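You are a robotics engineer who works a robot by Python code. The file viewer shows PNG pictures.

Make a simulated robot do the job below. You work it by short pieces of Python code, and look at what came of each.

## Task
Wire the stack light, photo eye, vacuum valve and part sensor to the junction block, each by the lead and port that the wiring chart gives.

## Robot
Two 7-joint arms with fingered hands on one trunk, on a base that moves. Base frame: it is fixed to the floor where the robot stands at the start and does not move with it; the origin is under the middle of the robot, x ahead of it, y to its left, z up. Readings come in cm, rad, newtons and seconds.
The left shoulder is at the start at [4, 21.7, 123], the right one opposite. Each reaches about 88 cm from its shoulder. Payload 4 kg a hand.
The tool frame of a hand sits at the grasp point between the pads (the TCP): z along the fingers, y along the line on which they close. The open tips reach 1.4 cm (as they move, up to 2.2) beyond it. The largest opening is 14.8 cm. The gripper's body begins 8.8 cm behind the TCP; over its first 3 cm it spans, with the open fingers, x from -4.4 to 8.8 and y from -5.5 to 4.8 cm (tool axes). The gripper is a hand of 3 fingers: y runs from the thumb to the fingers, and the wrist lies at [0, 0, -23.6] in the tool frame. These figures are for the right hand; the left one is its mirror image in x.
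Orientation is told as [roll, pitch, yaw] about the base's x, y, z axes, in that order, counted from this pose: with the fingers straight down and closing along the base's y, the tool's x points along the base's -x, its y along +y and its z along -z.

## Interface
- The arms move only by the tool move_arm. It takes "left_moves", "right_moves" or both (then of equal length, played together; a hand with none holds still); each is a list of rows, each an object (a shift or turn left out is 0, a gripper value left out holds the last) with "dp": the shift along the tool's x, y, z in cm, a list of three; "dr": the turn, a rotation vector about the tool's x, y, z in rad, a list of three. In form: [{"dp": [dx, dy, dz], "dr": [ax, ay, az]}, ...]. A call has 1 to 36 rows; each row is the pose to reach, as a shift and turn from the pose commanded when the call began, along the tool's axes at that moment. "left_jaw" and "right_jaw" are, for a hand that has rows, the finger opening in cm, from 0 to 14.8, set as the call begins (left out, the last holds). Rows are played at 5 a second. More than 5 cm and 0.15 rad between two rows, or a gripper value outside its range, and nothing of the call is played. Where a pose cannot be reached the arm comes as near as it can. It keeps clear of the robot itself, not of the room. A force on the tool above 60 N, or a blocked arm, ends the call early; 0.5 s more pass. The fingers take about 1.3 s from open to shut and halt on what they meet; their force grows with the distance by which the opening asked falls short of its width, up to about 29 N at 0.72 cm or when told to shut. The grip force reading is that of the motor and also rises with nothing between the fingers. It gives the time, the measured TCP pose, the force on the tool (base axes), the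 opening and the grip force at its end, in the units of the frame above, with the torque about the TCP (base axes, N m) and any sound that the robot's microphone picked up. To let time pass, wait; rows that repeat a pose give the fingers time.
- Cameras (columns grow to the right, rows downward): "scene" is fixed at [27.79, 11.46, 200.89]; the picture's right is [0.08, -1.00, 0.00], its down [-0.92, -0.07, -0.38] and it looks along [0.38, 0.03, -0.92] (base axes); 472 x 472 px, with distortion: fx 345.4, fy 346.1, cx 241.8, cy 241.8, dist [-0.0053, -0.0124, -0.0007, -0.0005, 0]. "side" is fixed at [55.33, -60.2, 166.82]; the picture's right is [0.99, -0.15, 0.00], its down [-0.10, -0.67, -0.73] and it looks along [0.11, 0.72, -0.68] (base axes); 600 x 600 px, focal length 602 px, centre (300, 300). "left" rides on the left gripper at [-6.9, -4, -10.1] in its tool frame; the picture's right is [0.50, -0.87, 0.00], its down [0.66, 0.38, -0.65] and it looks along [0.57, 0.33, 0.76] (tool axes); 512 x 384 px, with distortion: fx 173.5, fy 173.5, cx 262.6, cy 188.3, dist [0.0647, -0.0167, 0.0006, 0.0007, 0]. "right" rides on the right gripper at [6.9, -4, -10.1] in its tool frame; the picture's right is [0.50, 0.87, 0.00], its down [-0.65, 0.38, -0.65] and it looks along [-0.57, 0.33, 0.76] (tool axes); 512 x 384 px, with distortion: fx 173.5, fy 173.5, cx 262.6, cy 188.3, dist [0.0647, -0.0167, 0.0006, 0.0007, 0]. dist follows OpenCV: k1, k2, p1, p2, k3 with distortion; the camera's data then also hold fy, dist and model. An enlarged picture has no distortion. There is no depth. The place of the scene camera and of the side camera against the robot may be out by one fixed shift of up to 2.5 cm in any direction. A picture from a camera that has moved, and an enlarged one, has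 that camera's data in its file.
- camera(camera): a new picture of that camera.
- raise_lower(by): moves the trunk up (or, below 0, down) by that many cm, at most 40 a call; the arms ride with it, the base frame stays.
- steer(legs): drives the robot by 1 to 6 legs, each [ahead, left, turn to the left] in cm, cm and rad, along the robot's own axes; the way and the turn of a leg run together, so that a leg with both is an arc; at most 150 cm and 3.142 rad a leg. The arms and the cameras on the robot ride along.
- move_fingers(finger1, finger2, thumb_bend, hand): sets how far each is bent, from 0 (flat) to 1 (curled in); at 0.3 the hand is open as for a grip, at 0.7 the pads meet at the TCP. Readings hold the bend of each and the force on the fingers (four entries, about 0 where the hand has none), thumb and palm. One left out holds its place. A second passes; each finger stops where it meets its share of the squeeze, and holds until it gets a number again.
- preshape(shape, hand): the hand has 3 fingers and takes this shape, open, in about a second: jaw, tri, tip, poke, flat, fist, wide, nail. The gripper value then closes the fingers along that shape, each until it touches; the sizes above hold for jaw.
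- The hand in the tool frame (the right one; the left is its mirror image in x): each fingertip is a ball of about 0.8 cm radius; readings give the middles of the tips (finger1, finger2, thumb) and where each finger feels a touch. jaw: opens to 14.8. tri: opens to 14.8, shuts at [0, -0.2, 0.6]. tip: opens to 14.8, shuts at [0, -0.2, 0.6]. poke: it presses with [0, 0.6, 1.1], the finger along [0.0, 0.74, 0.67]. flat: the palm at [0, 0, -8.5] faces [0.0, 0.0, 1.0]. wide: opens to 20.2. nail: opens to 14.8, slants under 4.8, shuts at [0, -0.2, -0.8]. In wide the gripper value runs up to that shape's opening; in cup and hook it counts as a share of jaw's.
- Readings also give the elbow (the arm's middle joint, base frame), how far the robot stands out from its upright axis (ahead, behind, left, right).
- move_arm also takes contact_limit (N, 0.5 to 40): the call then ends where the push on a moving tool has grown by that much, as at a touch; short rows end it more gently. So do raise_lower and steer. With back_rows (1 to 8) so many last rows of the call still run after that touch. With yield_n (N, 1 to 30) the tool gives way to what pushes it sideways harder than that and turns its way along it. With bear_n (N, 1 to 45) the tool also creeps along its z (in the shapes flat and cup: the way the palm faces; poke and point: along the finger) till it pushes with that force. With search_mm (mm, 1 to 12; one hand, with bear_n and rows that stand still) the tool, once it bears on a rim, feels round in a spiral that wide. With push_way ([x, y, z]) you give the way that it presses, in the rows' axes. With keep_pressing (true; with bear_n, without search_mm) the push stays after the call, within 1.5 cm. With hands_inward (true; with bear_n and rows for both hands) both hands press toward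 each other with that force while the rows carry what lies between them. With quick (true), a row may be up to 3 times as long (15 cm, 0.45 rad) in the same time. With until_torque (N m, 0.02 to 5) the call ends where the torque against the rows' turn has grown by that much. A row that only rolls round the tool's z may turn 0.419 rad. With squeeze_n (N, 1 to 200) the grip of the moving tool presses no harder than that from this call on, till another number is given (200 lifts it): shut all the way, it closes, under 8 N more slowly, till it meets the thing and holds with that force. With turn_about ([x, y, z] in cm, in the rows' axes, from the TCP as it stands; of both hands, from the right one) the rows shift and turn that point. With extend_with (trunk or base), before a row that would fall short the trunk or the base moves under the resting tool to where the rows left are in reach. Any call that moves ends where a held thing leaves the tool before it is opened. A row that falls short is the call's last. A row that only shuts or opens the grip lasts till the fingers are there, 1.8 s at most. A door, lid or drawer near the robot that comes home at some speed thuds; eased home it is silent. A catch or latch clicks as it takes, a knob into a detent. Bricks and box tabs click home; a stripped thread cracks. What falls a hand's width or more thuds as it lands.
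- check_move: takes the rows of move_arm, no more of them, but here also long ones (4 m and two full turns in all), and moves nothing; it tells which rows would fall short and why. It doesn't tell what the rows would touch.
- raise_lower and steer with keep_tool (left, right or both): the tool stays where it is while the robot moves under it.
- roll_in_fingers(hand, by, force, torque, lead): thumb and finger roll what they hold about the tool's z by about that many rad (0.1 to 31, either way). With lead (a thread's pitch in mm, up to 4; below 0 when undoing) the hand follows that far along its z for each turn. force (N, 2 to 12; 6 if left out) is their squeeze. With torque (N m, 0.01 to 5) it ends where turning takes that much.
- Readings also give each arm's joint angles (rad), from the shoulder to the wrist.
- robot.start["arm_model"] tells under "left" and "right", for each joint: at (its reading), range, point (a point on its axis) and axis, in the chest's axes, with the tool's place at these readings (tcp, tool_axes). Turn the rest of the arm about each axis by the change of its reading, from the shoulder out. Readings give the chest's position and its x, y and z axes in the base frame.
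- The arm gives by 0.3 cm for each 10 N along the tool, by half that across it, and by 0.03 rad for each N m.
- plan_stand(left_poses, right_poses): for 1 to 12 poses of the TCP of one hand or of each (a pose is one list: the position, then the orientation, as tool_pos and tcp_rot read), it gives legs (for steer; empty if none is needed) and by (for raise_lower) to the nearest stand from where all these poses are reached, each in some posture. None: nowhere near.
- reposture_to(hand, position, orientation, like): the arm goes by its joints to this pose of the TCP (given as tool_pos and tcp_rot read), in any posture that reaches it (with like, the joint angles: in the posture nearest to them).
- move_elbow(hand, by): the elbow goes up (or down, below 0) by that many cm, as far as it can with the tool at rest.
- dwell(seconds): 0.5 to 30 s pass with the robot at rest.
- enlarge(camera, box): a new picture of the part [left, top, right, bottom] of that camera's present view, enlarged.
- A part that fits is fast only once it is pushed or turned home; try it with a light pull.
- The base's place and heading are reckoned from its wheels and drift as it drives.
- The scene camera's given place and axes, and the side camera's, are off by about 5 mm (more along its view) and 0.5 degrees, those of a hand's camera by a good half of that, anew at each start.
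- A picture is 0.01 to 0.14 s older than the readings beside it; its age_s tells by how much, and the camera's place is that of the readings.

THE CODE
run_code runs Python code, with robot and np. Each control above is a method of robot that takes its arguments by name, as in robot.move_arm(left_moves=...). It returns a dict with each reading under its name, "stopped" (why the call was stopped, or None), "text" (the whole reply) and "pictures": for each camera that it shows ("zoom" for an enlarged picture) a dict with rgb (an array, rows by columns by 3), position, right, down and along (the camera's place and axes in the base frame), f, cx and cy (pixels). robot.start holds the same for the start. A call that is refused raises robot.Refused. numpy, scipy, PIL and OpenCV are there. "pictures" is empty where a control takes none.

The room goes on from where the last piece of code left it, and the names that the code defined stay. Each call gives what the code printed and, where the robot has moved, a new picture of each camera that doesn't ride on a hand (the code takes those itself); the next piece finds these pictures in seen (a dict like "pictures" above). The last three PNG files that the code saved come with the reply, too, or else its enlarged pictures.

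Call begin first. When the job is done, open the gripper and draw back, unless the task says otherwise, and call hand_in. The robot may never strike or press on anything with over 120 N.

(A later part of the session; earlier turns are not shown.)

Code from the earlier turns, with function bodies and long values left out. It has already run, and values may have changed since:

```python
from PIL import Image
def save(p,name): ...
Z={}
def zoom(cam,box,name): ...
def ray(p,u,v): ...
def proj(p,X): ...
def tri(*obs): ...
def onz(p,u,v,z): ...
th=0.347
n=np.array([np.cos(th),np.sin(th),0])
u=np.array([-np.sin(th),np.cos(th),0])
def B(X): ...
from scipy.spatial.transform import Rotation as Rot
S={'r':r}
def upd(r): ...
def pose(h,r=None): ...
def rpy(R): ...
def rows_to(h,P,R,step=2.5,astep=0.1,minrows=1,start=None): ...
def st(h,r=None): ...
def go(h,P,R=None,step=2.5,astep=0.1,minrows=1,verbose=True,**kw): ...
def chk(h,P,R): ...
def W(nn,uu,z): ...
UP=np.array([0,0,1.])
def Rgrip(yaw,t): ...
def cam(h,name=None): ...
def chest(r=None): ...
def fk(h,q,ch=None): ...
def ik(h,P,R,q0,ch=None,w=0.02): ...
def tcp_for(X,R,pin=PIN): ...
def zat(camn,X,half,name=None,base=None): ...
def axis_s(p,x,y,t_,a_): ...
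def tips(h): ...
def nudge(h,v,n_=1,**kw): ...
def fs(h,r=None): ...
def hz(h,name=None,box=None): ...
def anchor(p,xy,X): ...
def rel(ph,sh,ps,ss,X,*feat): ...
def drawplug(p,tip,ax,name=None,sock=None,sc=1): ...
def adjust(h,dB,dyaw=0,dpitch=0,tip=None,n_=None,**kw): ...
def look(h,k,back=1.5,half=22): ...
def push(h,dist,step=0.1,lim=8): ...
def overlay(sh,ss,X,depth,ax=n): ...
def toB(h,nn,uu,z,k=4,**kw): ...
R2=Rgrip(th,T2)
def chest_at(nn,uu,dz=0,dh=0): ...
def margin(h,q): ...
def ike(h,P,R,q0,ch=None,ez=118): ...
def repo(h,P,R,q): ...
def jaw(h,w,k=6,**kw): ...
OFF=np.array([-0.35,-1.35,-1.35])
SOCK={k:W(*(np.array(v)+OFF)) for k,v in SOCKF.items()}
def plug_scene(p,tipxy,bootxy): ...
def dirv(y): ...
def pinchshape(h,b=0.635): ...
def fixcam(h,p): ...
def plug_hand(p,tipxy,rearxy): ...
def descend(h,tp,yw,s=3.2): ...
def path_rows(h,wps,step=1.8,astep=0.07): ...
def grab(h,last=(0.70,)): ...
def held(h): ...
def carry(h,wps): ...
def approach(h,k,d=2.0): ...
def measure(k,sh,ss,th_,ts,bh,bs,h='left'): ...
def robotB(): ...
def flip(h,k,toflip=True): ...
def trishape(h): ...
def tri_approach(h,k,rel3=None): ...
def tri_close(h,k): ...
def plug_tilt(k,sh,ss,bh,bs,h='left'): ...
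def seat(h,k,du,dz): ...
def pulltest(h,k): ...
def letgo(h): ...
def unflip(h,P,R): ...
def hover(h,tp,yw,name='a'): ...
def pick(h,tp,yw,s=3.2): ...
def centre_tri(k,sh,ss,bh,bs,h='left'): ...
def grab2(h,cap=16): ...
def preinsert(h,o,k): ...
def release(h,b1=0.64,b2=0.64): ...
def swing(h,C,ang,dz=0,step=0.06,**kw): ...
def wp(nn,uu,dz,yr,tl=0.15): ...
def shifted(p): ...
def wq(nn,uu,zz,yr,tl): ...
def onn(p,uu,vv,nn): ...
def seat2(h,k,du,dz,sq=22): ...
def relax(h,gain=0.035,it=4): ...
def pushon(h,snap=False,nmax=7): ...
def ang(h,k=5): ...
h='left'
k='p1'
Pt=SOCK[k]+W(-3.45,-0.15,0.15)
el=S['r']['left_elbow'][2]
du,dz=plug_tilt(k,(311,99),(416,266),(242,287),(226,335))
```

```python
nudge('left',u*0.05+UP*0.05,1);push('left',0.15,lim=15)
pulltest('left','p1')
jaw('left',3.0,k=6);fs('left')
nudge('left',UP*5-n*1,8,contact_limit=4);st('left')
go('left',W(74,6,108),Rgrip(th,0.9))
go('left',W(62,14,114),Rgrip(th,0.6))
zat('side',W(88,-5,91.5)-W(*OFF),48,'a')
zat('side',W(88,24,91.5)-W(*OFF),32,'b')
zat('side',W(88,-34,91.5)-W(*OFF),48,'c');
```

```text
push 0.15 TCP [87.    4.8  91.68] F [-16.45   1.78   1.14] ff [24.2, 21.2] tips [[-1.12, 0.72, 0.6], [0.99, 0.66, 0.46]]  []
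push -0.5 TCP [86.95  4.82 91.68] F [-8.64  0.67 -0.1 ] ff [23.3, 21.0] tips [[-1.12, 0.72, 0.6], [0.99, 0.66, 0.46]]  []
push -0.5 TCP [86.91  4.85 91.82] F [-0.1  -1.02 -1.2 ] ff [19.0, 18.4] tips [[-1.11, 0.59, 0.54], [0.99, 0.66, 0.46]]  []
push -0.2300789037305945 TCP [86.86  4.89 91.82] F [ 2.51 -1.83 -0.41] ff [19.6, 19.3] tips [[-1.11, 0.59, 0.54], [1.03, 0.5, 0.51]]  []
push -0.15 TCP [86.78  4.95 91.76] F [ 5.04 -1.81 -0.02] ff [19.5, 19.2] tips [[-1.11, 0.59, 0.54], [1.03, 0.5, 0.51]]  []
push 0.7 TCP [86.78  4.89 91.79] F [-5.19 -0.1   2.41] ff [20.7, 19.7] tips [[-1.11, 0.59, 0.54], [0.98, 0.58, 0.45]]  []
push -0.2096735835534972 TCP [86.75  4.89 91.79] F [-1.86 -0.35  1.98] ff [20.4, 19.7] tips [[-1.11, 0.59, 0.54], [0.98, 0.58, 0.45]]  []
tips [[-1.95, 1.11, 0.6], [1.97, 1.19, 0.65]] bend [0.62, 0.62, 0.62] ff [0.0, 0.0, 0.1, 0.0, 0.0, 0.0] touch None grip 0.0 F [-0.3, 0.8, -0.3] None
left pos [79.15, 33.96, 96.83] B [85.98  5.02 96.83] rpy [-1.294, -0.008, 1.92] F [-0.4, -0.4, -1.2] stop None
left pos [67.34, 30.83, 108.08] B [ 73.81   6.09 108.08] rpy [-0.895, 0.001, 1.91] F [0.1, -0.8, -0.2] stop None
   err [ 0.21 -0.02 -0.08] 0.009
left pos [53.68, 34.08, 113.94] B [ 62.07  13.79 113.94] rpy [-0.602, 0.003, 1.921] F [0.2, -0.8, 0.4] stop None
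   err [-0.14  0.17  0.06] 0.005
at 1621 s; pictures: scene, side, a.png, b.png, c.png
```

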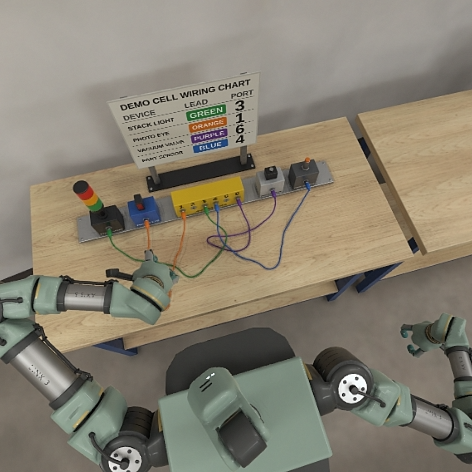

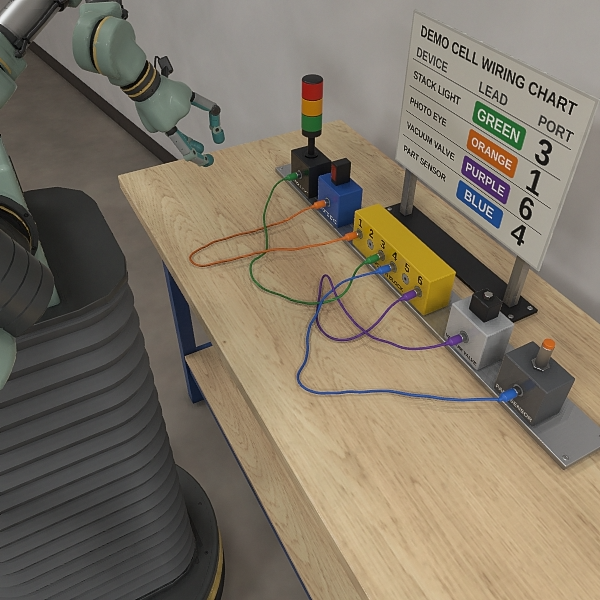

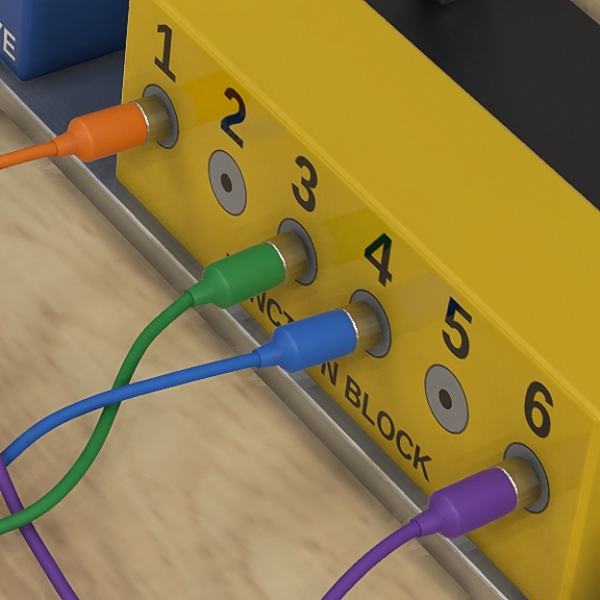

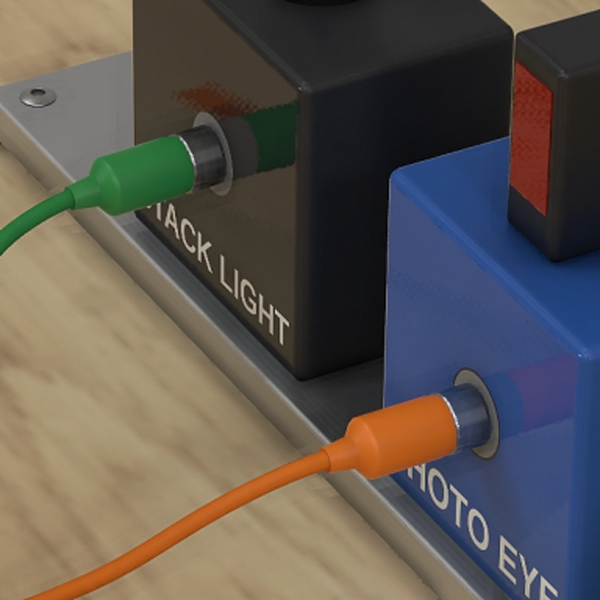

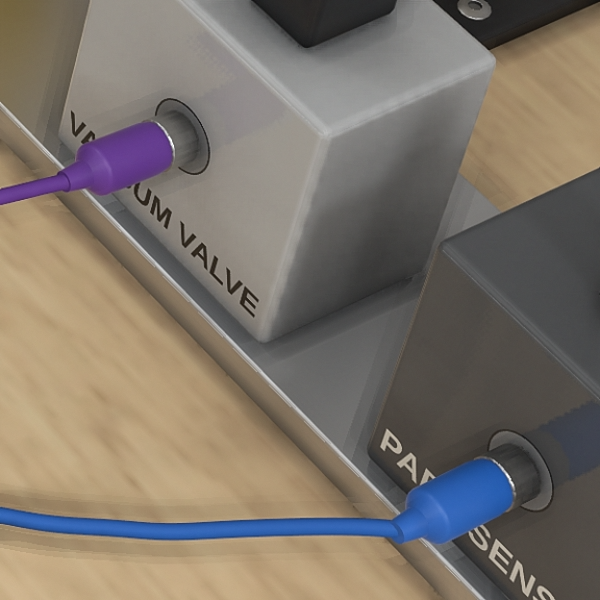

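```python
upd(robot.dwell(seconds=8))
ks=['stack','photo','p1','p3','p4','p6','vac','sens'];print(list(SOCK))
for cn,half in (('side',14),('scene',8)):
    tiles=[]
    for k_ in ks:
        q_=zat(cn,SOCK[k_]-1.0*n-W(*OFF),half)
        tiles.append(np.array(Image.fromarray(q_['rgb']).resize((380,380),Image.LANCZOS)))
    Image.fromarray(np.vstack([np.hstack(tiles[:4]),np.hstack(tiles[4:])])).save(cn+'_all.png')
zat('side',W(99,-8,110)-W(*OFF),130,'chart');
```

```text
['stack', 'photo', 'p1', 'p3', 'p4', 'p6', 'vac', 'sens']
at 1629 s; pictures: scene, side, side_all.png, scene_all.png, chart.png
```

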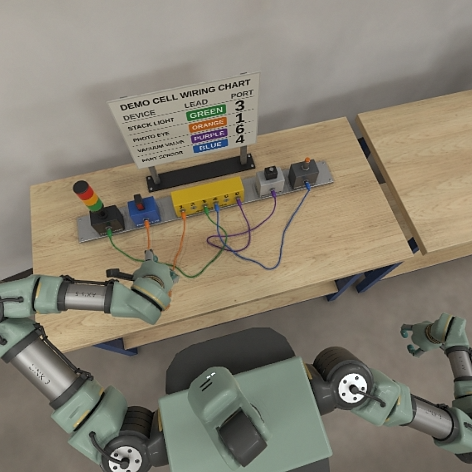

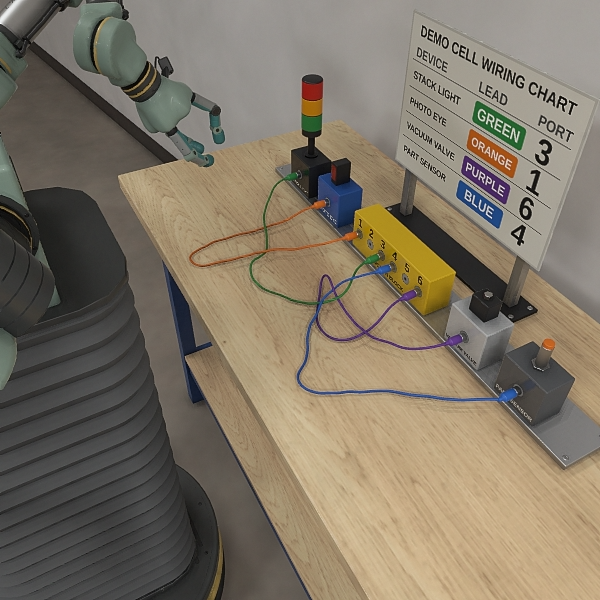

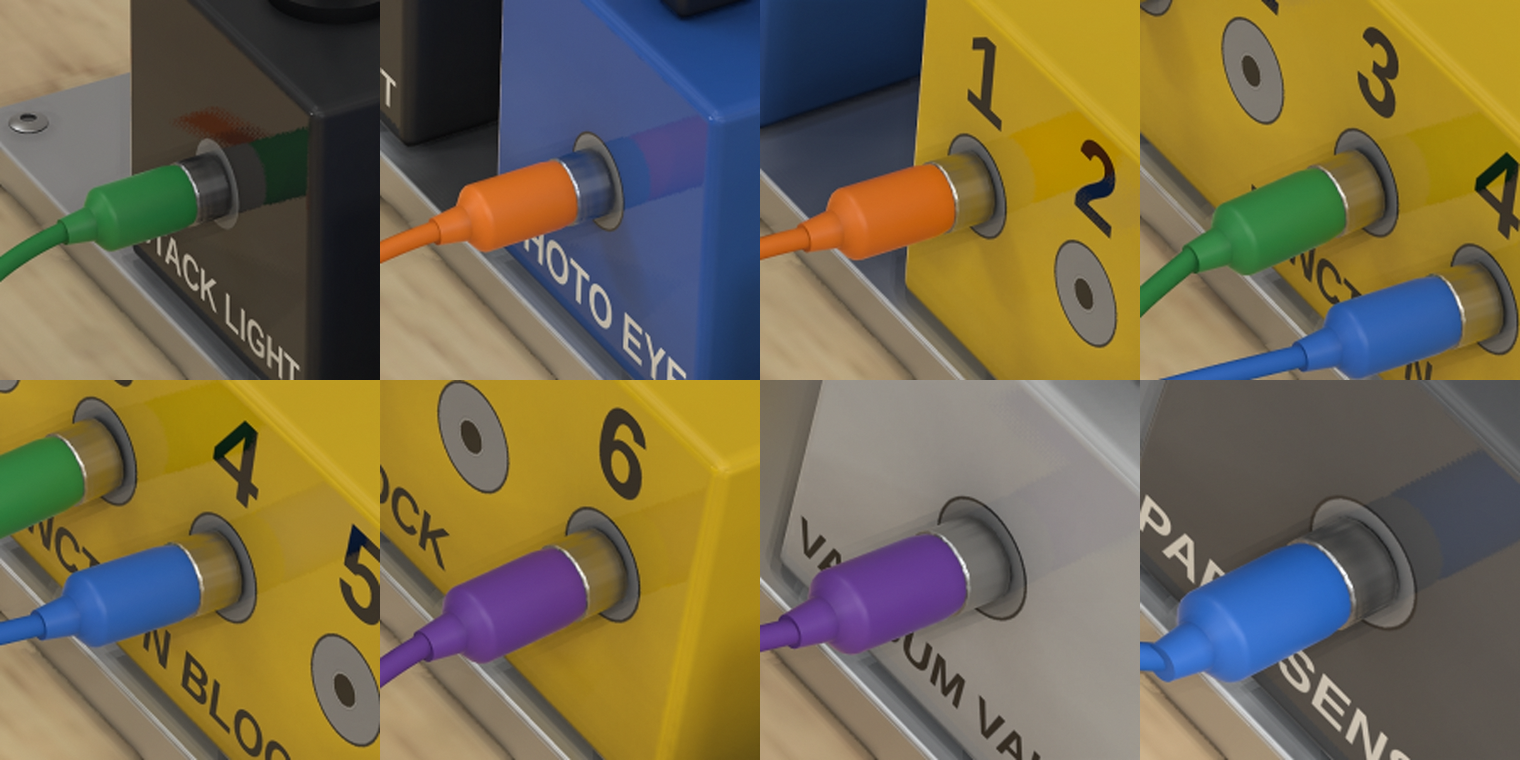

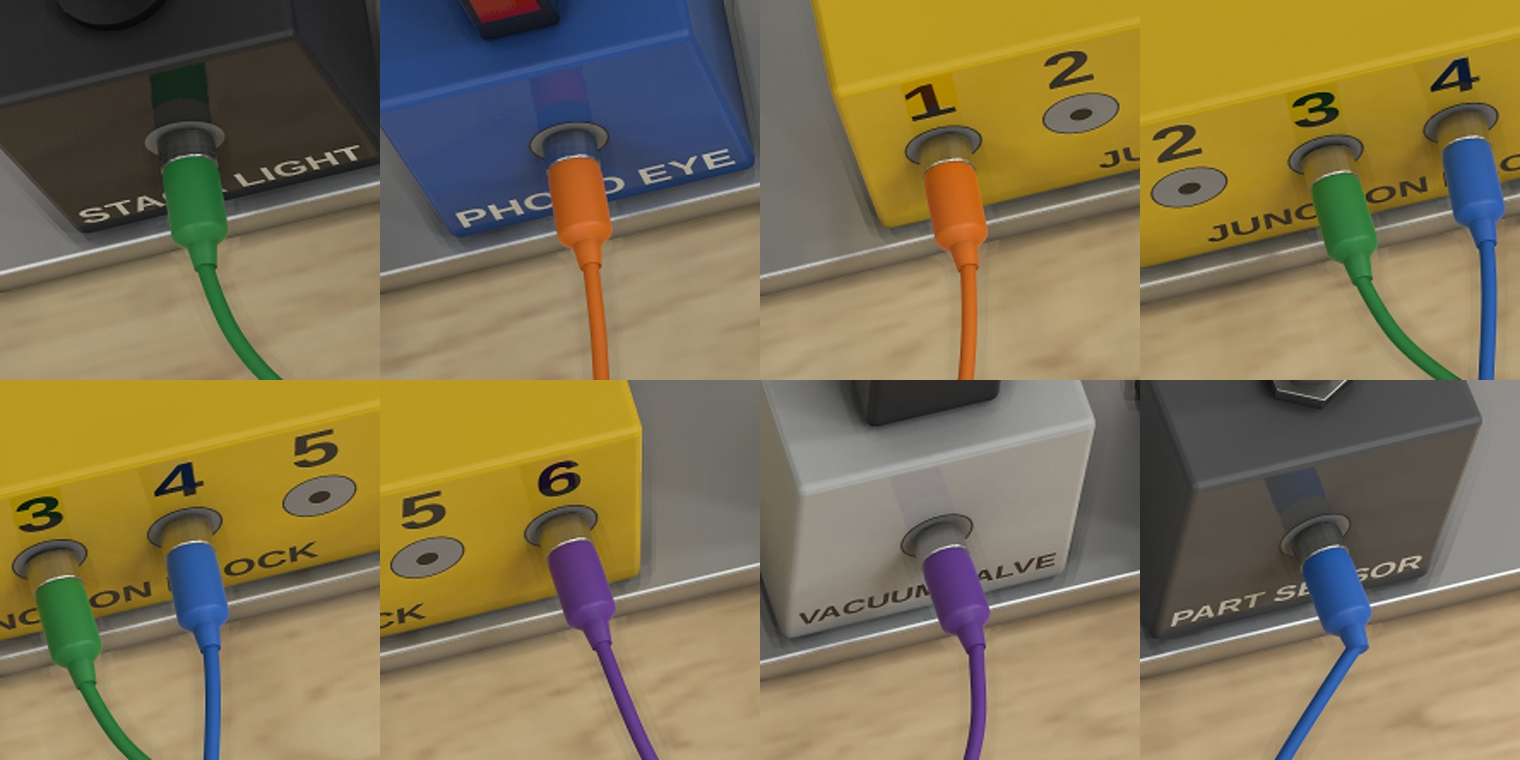

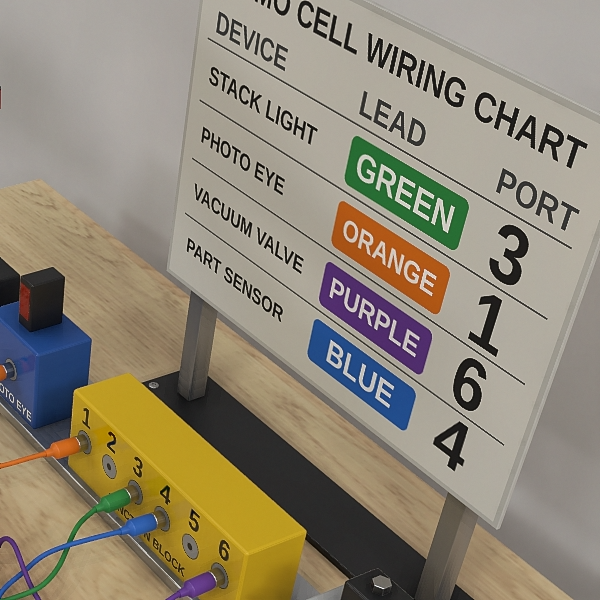

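```python
Rv=Rgrip(th,0.15)
go('left',W(76,-4,106),Rgrip(th,0.3))
go('left',W(86.6,-9,99),Rv,step=1.2,contact_limit=4)
c_=cam('left');print(B(np.array(c_['position'])))
tiles=[]
for k_ in ('p1','p3','p4'):
    q_=zat('left',SOCK[k_]-1.2*n,20);tiles.append(q_['rgb'])
Image.fromarray(np.hstack(tiles)).save('d.png');save(c_,'a.png')
```

```text
left pos [72.72, 22.18, 105.94] B [ 75.93  -3.87 105.94] rpy [-0.299, -0.005, 1.914] F [-0.3, -0.7, -0.7] stop None
   err [ 0.11 -0.1   0.06] 0.006
left pos [83.46, 21.13, 99.89] B [85.67 -8.51 99.89] rpy [-0.171, 0.002, 1.918] F [-0.8, -0.5, -0.3] stop None
   err [ 1.04 -0.14 -0.89] 0.021
[ 87.79  -1.64 110.64]
at 1637 s; pictures: scene, side, d.png, a.png
```

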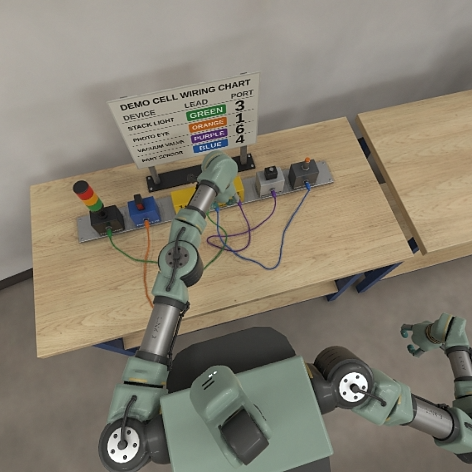

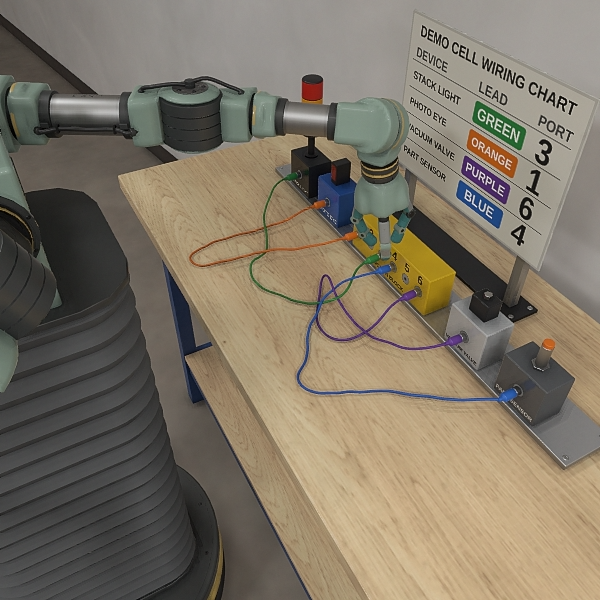

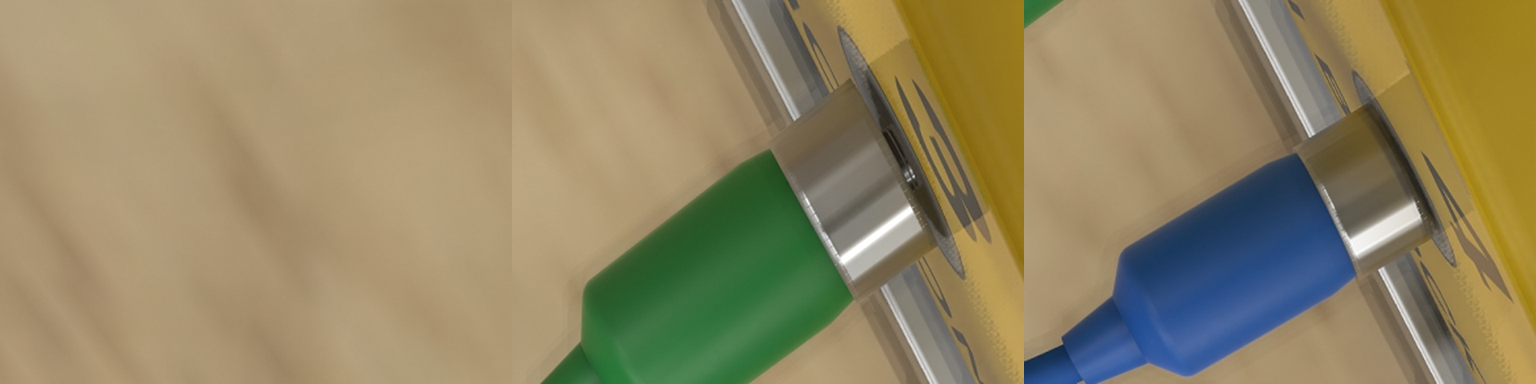

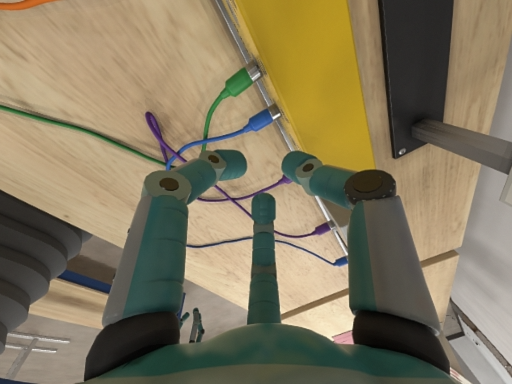

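```python
Rv=Rgrip(th,0.2)
go('left',W(86.3,2,99),Rv,step=1.2,contact_limit=4)
c_=cam('left');print(B(np.array(c_['position'])))
tiles=[zat('left',SOCK[k_]-1.2*n,20)['rgb'] for k_ in ('p1','p3','p4')]
go('left',W(72,0,108),Rgrip(th,0.5))
upd(robot.steer(legs=[[0,-22,0]]));print(robotB(),S['r']['robot x, y, heading'],S['r']['stopped'])
go('left',W(78,-17,103),Rgrip(th,0.3))
go('left',W(86.3,-18,99),Rv,step=1.2,contact_limit=4)
c_=cam('left');print(B(np.array(c_['position'])))
t2=[zat('left',SOCK[k_]-1.2*n,20)['rgb'] for k_ in ('p6','vac','sens')]
Image.fromarray(np.vstack([np.hstack(tiles),np.hstack(t2)])).save('d.png')
```

```text
left pos [80.23, 31.16, 99.04] B [86.04  2.02 99.04] rpy [-0.197, 0.005, 1.917] F [-0.7, 1.2, 0.9] stop None
   err [ 0.25  0.07 -0.04] 0.006
[ 88.04   8.85 109.54]
left pos [67.64, 24.63, 107.9] B [ 71.98   0.16 107.9 ] rpy [-0.5, -0.005, 1.917] F [-1.2, -0.3, 0.1] stop None
   err [ 0.07 -0.14  0.1 ] 0.005
[ 21.15 -20.29   0.  ] [26.79, -11.89, 0.347] None
left pos [79.09, 10.29, 103.04] B [ 77.88 -17.22 103.04] rpy [-0.297, 0.003, 1.917] F [-0.2, 0.1, -0.1] stop None
   err [ 0.04  0.25 -0.04] 0.004
left pos [87.35, 12.58, 99.04] B [ 86.42 -17.88  99.04] rpy [-0.205, -0.003, 1.917] F [0.2, -0.2, 0.1] stop None
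   err [-0.07 -0.16 -0.04] 0.006
[ 88.37 -11.17 109.94]
at 1652 s; pictures: scene, side, d.png
```

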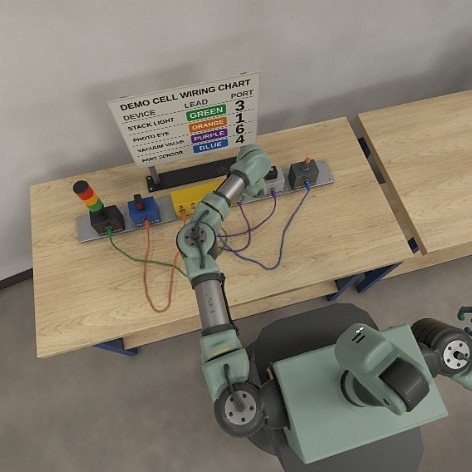

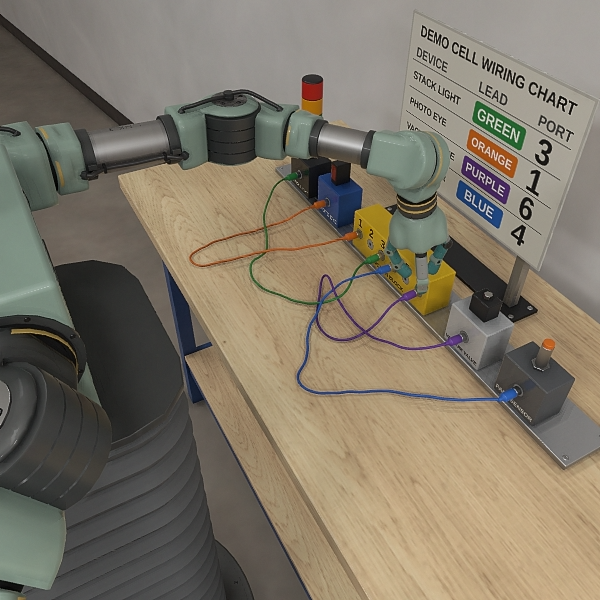

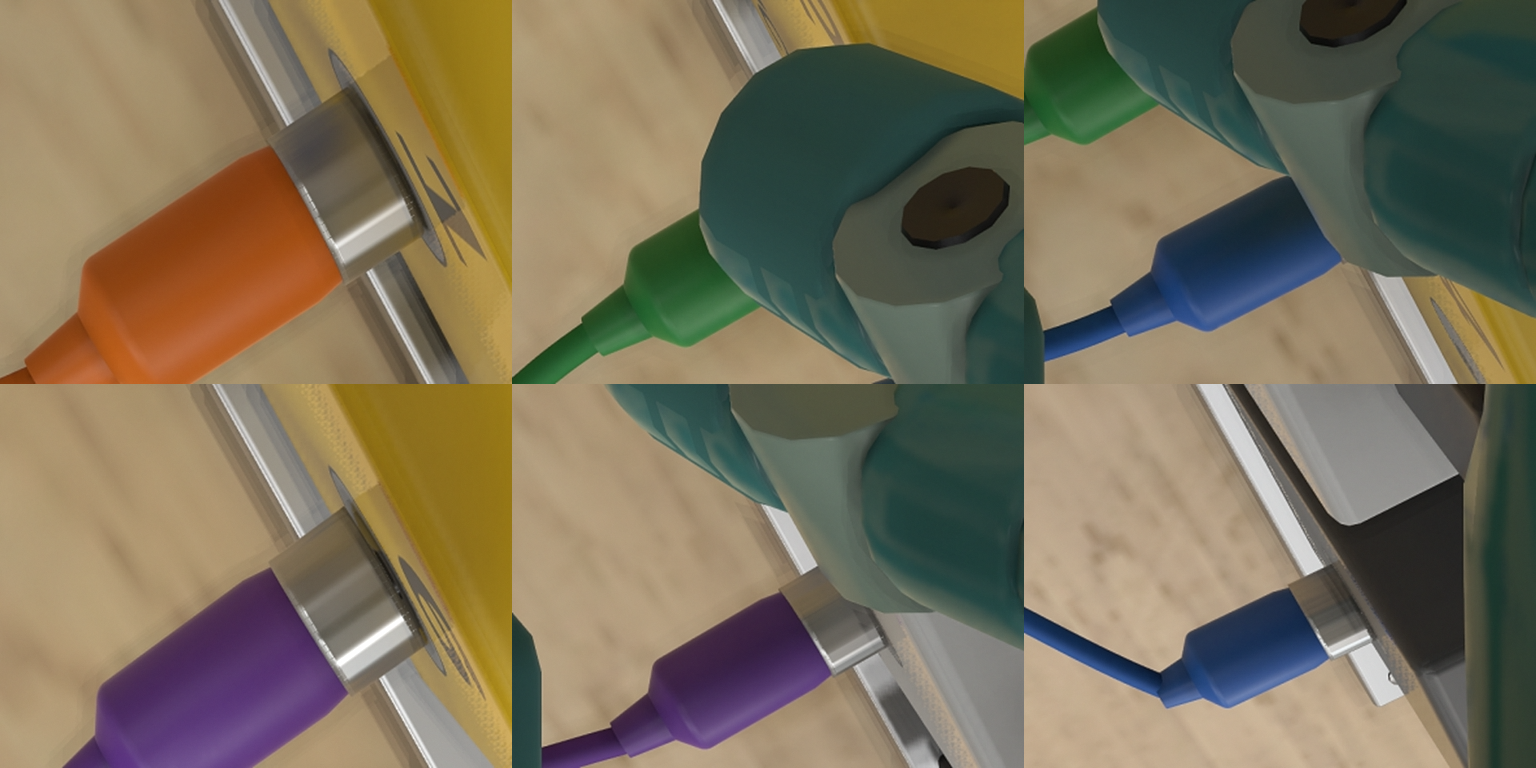

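```python
h='left'
go(h,W(76,-4,106),Rgrip(th,0.4))
pinchshape(h,0.64)
Rroll=Rot.from_rotvec(-0.45*n).as_matrix()
Rq=Rroll@Rgrip(th,0.42);upv=Rroll@UP
Gq=SOCK['p3']+W(-2.2,-0.08,-0.18);pin3=np.array([0,0.5,0.72])
go(h,tcp_for(Gq+upv*8-n*2,Rq,pin3),Rq,contact_limit=4)
if S['r']['left_elbow'][2]<114: upd(robot.move_elbow(hand=h,by=6))
go(h,tcp_for(Gq+upv*2.5,Rq,pin3),Rq,step=0.7,contact_limit=3)
print(S['r'][h+'_joint angles'],B(np.array(S['r'][h+'_elbow'])))
look(h,'p3',back=2.5,half=30);
```

```text
left pos [72.92, 22.17, 106.02] B [ 76.11  -3.95 106.02] rpy [-0.394, -0.002, 1.92] F [0.1, 0.2, 0.3] stop None
   err [-0.09 -0.09 -0.02] 0.007
[[-1.71, 0.98, 0.66], [1.68, 0.99, 0.63], [-0.09, 2.81, -3.89]]
left pos [80.09, 29.69, 99.51] B [85.41  0.68 99.51] rpy [-0.426, 0.448, 1.913] F [0.7, 0.0, 0.5] stop None
   err [ 0.07  0.15 -0.18] 0.006
left pos [82.87, 28.23, 94.17] B [87.53 -1.63 94.17] rpy [-0.414, 0.453, 1.925] F [0.3, -0.4, 0.3] stop None
   err [-0.01  0.04  0.21] 0.008
[1.22, 0.675, -1.3, 1.347, 1.696, -1.117, -2.129] [ 53.73  22.01 114.97]
at 1667 s; pictures: scene, side, a.png, b.png
```

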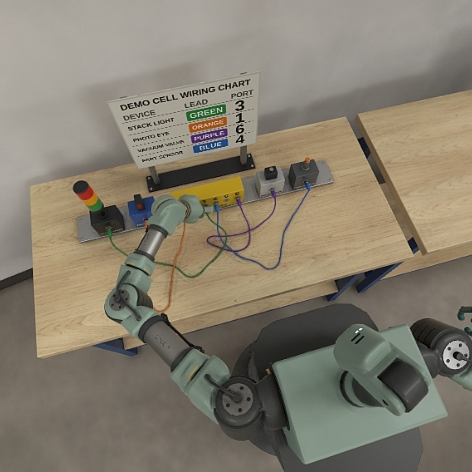

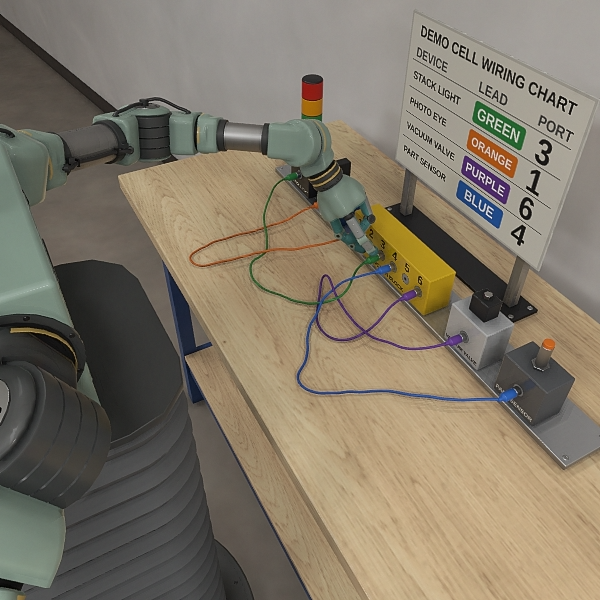

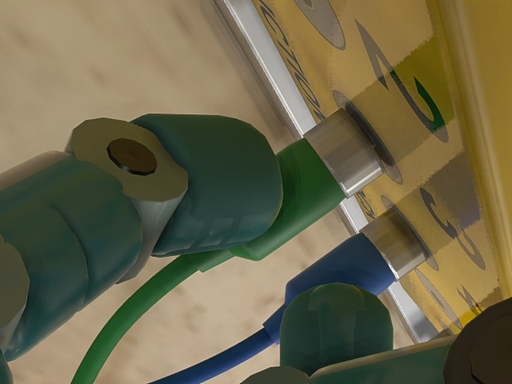

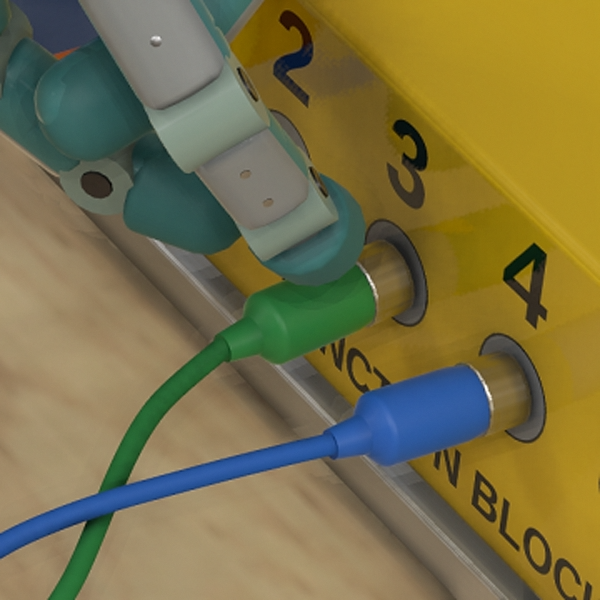

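```python
ph=fixcam(h,Z['a'])
out,A,Bc=rel(ph,(367,136),Z['b'],(396,272),SOCK['p3'],((197,261),(224,348)))
d=out[0];k_=2.2/abs(B(d)[0])
Gq=SOCK['p3']-(A['position']-ph['position'])+d*k_;print(B(Gq),B(d)*k_)
Gq=Gq-upv*0.12
Pq=tcp_for(Gq,Rq,pin3)
go(h,Pq+upv*2.2,Rq,step=0.3,contact_limit=3)
go(h,Pq,Rq,step=0.3,contact_limit=2.5);fs(h)
look(h,'p3',back=2.5,half=30);
```

```text
hand cam shift [0.21 0.03 0.02]
rel [-4.07 -0.16 -0.21] [0.02, 0.02]
[87.16 -3.09 91.4 ] [-2.2  -0.09 -0.11]
left pos [82.78, 27.99, 94.1] B [87.36 -1.83 94.1 ] rpy [-0.424, 0.445, 1.911] F [-0.4, 0.1, 0.4] stop None
   err [-0.05  0.01 -0.05] 0.008
left pos [83.07, 26.97, 92.11] B [87.29 -2.89 92.11] rpy [-0.421, 0.454, 1.92] F [-0.1, 0.6, 0.7] stop None
   err [-0.02  0.13 -0.04] 0.005
tips [[-1.71, 0.98, 0.66], [1.68, 0.99, 0.63]] bend [0.64, 0.64, 1.0] ff [0.0, 0.0, 0.0, 0.1, 0.0, 0.0] touch None grip 0.0 F [-0.1, 0.6, 0.7] None
at 1669 s; pictures: scene, side, a.png, b.png
```

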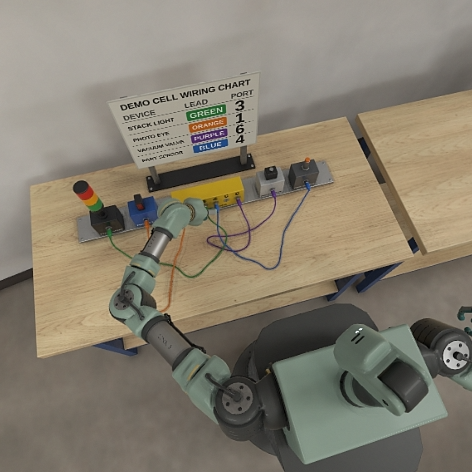

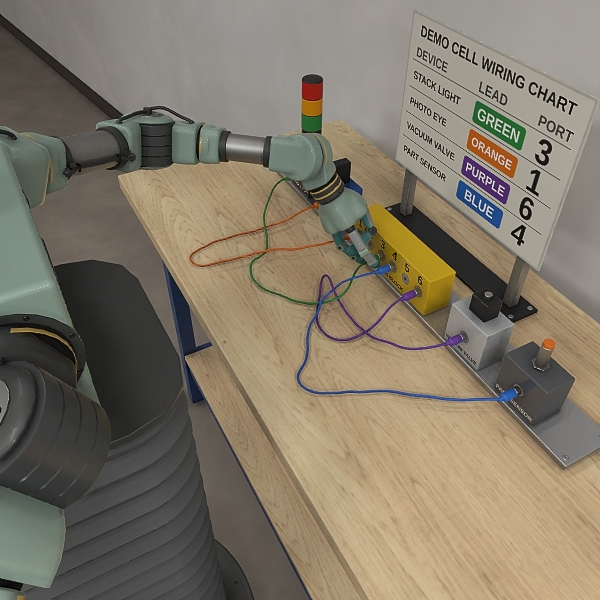

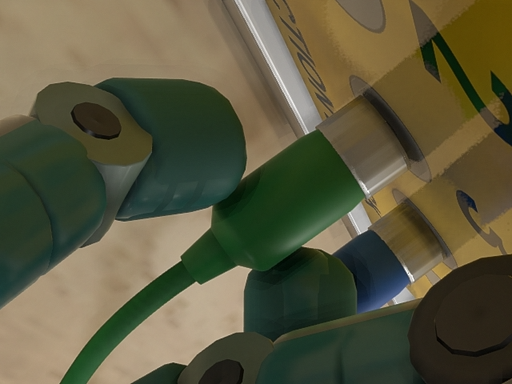

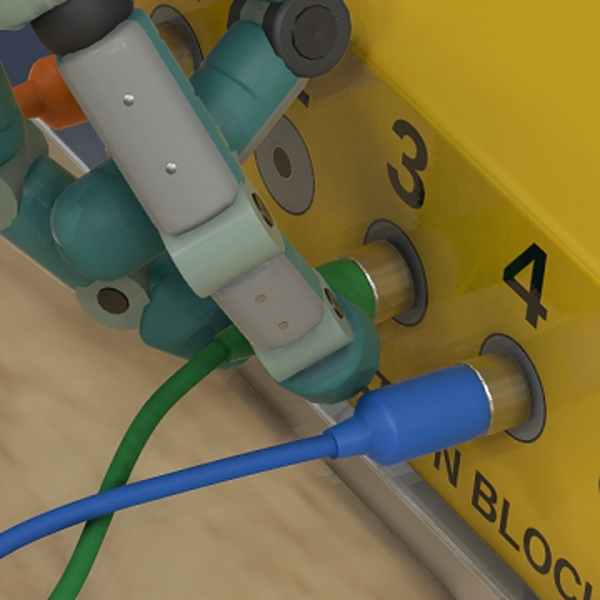

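```python
nudge(h,n*0.1,1,squeeze_n=16)
for b_ in (0.66,0.675,0.72):
    upd(robot.move_fingers(finger1=b_,finger2=b_,hand=h));fs(h)
upd(robot.dwell(seconds=0.8));fs(h)
if min(S['r'][h+'_finger forces'][:2])<5.5:
    upd(robot.move_fingers(finger1=0.725,finger2=0.725,hand=h));upd(robot.dwell(seconds=0.8));fs(h)
nudge(h,UP*0.12+u*0.08,2);ang(h,1)
last=0
for i in range(6):
    F=B(np.array(S['r'][h+'_mean force']))
    if F[0]<-7.0 or (i>0 and F[0]<-4.5 and F[0]>last-0.15): break
    last=F[0]
    push(h,0.14,lim=5)
ang(h,1)
look(h,'p3',back=2.5,half=30);
```

```text
tips [[-1.35, 0.86, 0.67], [1.43, 0.7, 0.67]] bend [0.66, 0.66, 1.0] ff [3.5, 3.9, 0.0, 0.0, 0.0, 0.0] touch [[-0.72, 0.79, 0.74], [0.75, 0.86, 0.61], None] grip 3.4 F [-1.3, -1.4, -0.8] None
tips [[-1.36, 0.85, 0.64], [1.43, 0.7, 0.67]] bend [0.66, 0.65, 1.0] ff [2.5, 2.2, 0.0, 0.0, 0.0, 0.0] touch [[-0.76, 0.86, 0.61], [0.79, 0.82, 0.47], None] grip 2.2 F [-0.6, 0.1, -0.3] None
tips [[-1.35, 0.62, 0.72], [1.4, 0.79, 0.68]] bend [0.66, 0.65, 1.0] ff [4.5, 4.2, 0.0, 0.0, 0.0, 0.0] touch [[-0.69, 0.71, 0.82], [0.8, 0.67, 0.56], None] grip 4.6 F [-2.7, -0.2, 0.7] None
tips [[-1.35, 0.62, 0.72], [1.4, 0.79, 0.68]] bend [0.66, 0.65, 1.0] ff [4.6, 4.0, 0.0, 0.0, 0.0, 0.1] touch [[-0.66, 0.69, 0.73], [0.8, 0.69, 0.7], None] grip 5.0 F [-1.7, 0.1, 0.3] None
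tips [[-1.29, 0.6, 0.68], [1.33, 0.57, 0.74]] bend [0.66, 0.66, 1.0] ff [5.5, 5.2, 0.1, 0.0, 0.1, 0.0] touch [[-0.59, 0.53, 0.81], [0.8, 0.57, 0.63], None] grip 5.1 F [-3.1, -0.3, 0.4] None
below [-0.16  0.2 ] ff [[5.5, 5.1], [5.5, 5.1]] gap 2.64 F [-3.3, -1.24, 0.03] z 92.19
push 0.14 TCP [87.42 -2.67 92.11] F [-4.94 -0.11 -0.19] ff [5.5, 5.7] tips [[-1.33, 0.71, 0.68], [1.35, 0.72, 0.75]]  []
push 0.14 TCP [87.32 -2.83 92.28] F [-6.45  0.97 -0.24] ff [6.2, 5.5] tips [[-1.33, 0.71, 0.68], [1.28, 0.79, 0.76]]  []
push 0.14 TCP [87.66 -2.75 92.15] F [-6.47 -0.03 -0.11] ff [5.9, 5.7] tips [[-1.29, 0.79, 0.63], [1.28, 0.79, 0.76]]  []
below [-0.07  0.15] ff [[6.0, 5.7], [6.0, 5.7]] gap 2.57 F [-5.84, -2.58, 0.06] z 92.15
at 1681 s; pictures: scene, side, a.png, b.png
```

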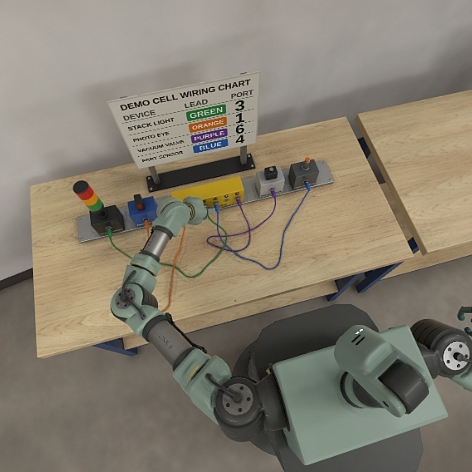

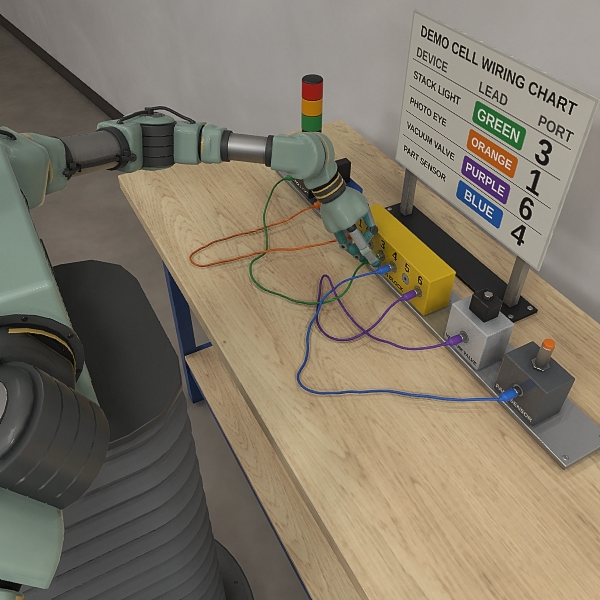

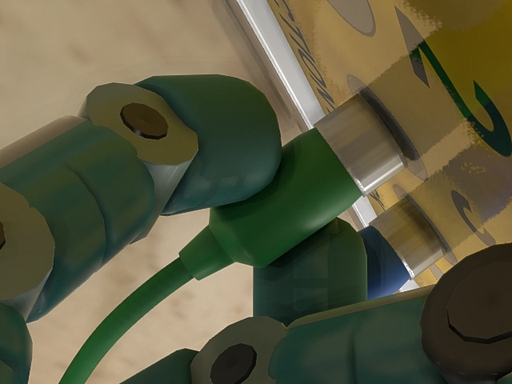

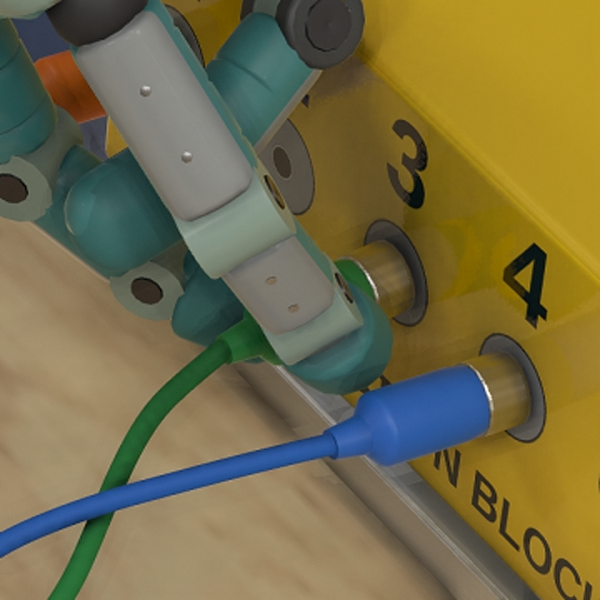

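```python
nudge(h,-n*0.3,3,squeeze_n=40);upd(robot.dwell(seconds=0.6));st(h);fs(h)
for b_ in (0.735,0.75,0.765,0.78,0.80):
    upd(robot.move_fingers(finger1=b_,finger2=b_,hand=h));r=upd(robot.dwell(seconds=0.8))
    F=B(np.array(r[h+'_mean force']));print(b_,F,r[h+'_finger forces'][:2],r[h+'_fingertips'][:2],r[h+'_touch'][:2])
    if max(abs(F[1]),abs(F[2]))>2.0 or min(r[h+'_finger forces'][:2])>14 or F[0]<-14: break
look(h,'p3',back=2.5,half=30);
```

```text
left pos [83.24, 27.15, 92.21] B [87.51 -2.78 92.21] rpy [-0.415, 0.456, 1.921] F [-3.2, -1.21, 0.1] stop None
tips [[-1.32, 0.72, 0.69], [1.24, 0.82, 0.84]] bend [0.66, 0.65, 1.0] ff [5.0, 4.8, 0.0, 0.1, 0.1, 0.0] touch [[-0.73, 0.68, 0.76], [0.82, 0.73, 0.68], None] grip 4.8 F [-3.2, -0.7, -0.2] None
0.735 [-5.14 -0.44  0.08] [9.2, 9.2] [[-1.32, 0.5, 0.78], [1.26, 0.57, 0.72]] [[-0.67, 0.61, 0.64], [0.83, 0.55, 0.56]]
0.75 [-5.98 -0.45 -0.13] [10.1, 10.3] [[-1.17, 0.4, 0.6], [1.26, 0.57, 0.72]] [[-0.76, 0.48, 0.69], [0.79, 0.39, 0.58]]
0.765 [-5.73 -0.56  0.14] [10.8, 10.7] [[-1.17, 0.4, 0.6], [1.26, 0.57, 0.72]] [[-0.74, 0.48, 0.65], [0.79, 0.41, 0.6]]
0.78 [-6.59 -0.38  0.38] [11.4, 11.3] [[-1.17, 0.4, 0.6], [1.28, 0.33, 0.66]] [[-0.69, 0.38, 0.61], [0.81, 0.35, 0.58]]
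0.8 [-6.32 -0.52  0.21] [10.9, 11.0] [[-1.17, 0.4, 0.6], [1.28, 0.33, 0.66]] [[-0.68, 0.42, 0.58], [0.8, 0.34, 0.64]]
at 1692 s; pictures: scene, side, a.png, b.png
```

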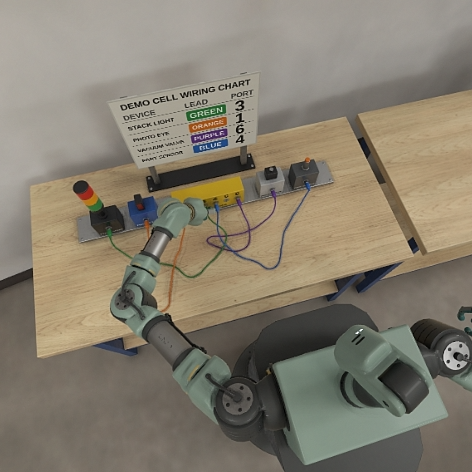

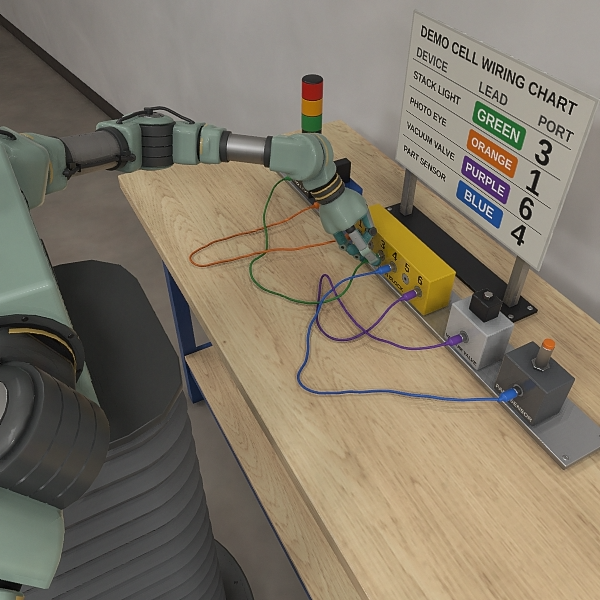

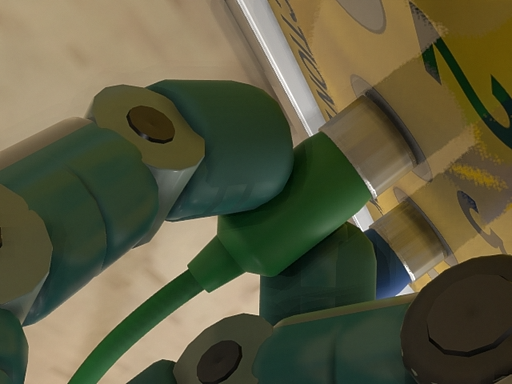

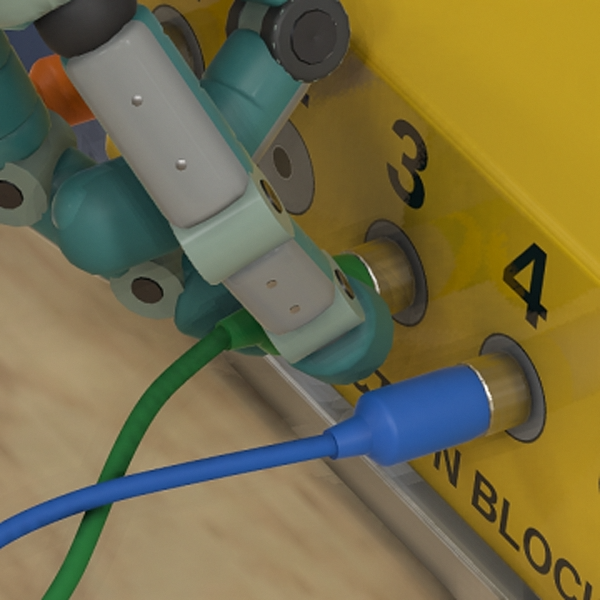

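```python
last=0
for i in range(8):
    F=B(np.array(S['r'][h+'_mean force']))
    if F[0]<-12.5 or (i>1 and F[0]>last-0.1) or max(abs(F[1]),abs(F[2]))>2.5: break
    last=F[0]
    push(h,0.15,lim=8)
look(h,'p3',back=2.5,half=30);
```

```text
push 0.15 TCP [87.59 -2.76 91.91] F [-8.43 -1.17 -0.32] ff [10.9, 11.6] tips [[-1.17, 0.4, 0.6], [1.28, 0.33, 0.66]]  []
push 0.15 TCP [87.57 -2.79 92.11] F [-10.09  -0.93  -0.23] ff [11.5, 12.0] tips [[-1.17, 0.4, 0.6], [1.26, 0.41, 0.65]]  []
push 0.15 TCP [87.6  -2.81 92.09] F [-11.34  -0.08   0.28] ff [12.2, 12.1] tips [[-1.17, 0.4, 0.6], [1.26, 0.41, 0.65]]  []
push 0.15 TCP [87.62 -2.67 91.99] F [-13.06  -0.25   0.21] ff [12.4, 12.4] tips [[-1.2, 0.48, 0.57], [1.31, 0.61, 0.72]]  []
at 1696 s; pictures: scene, side, a.png, b.png
```

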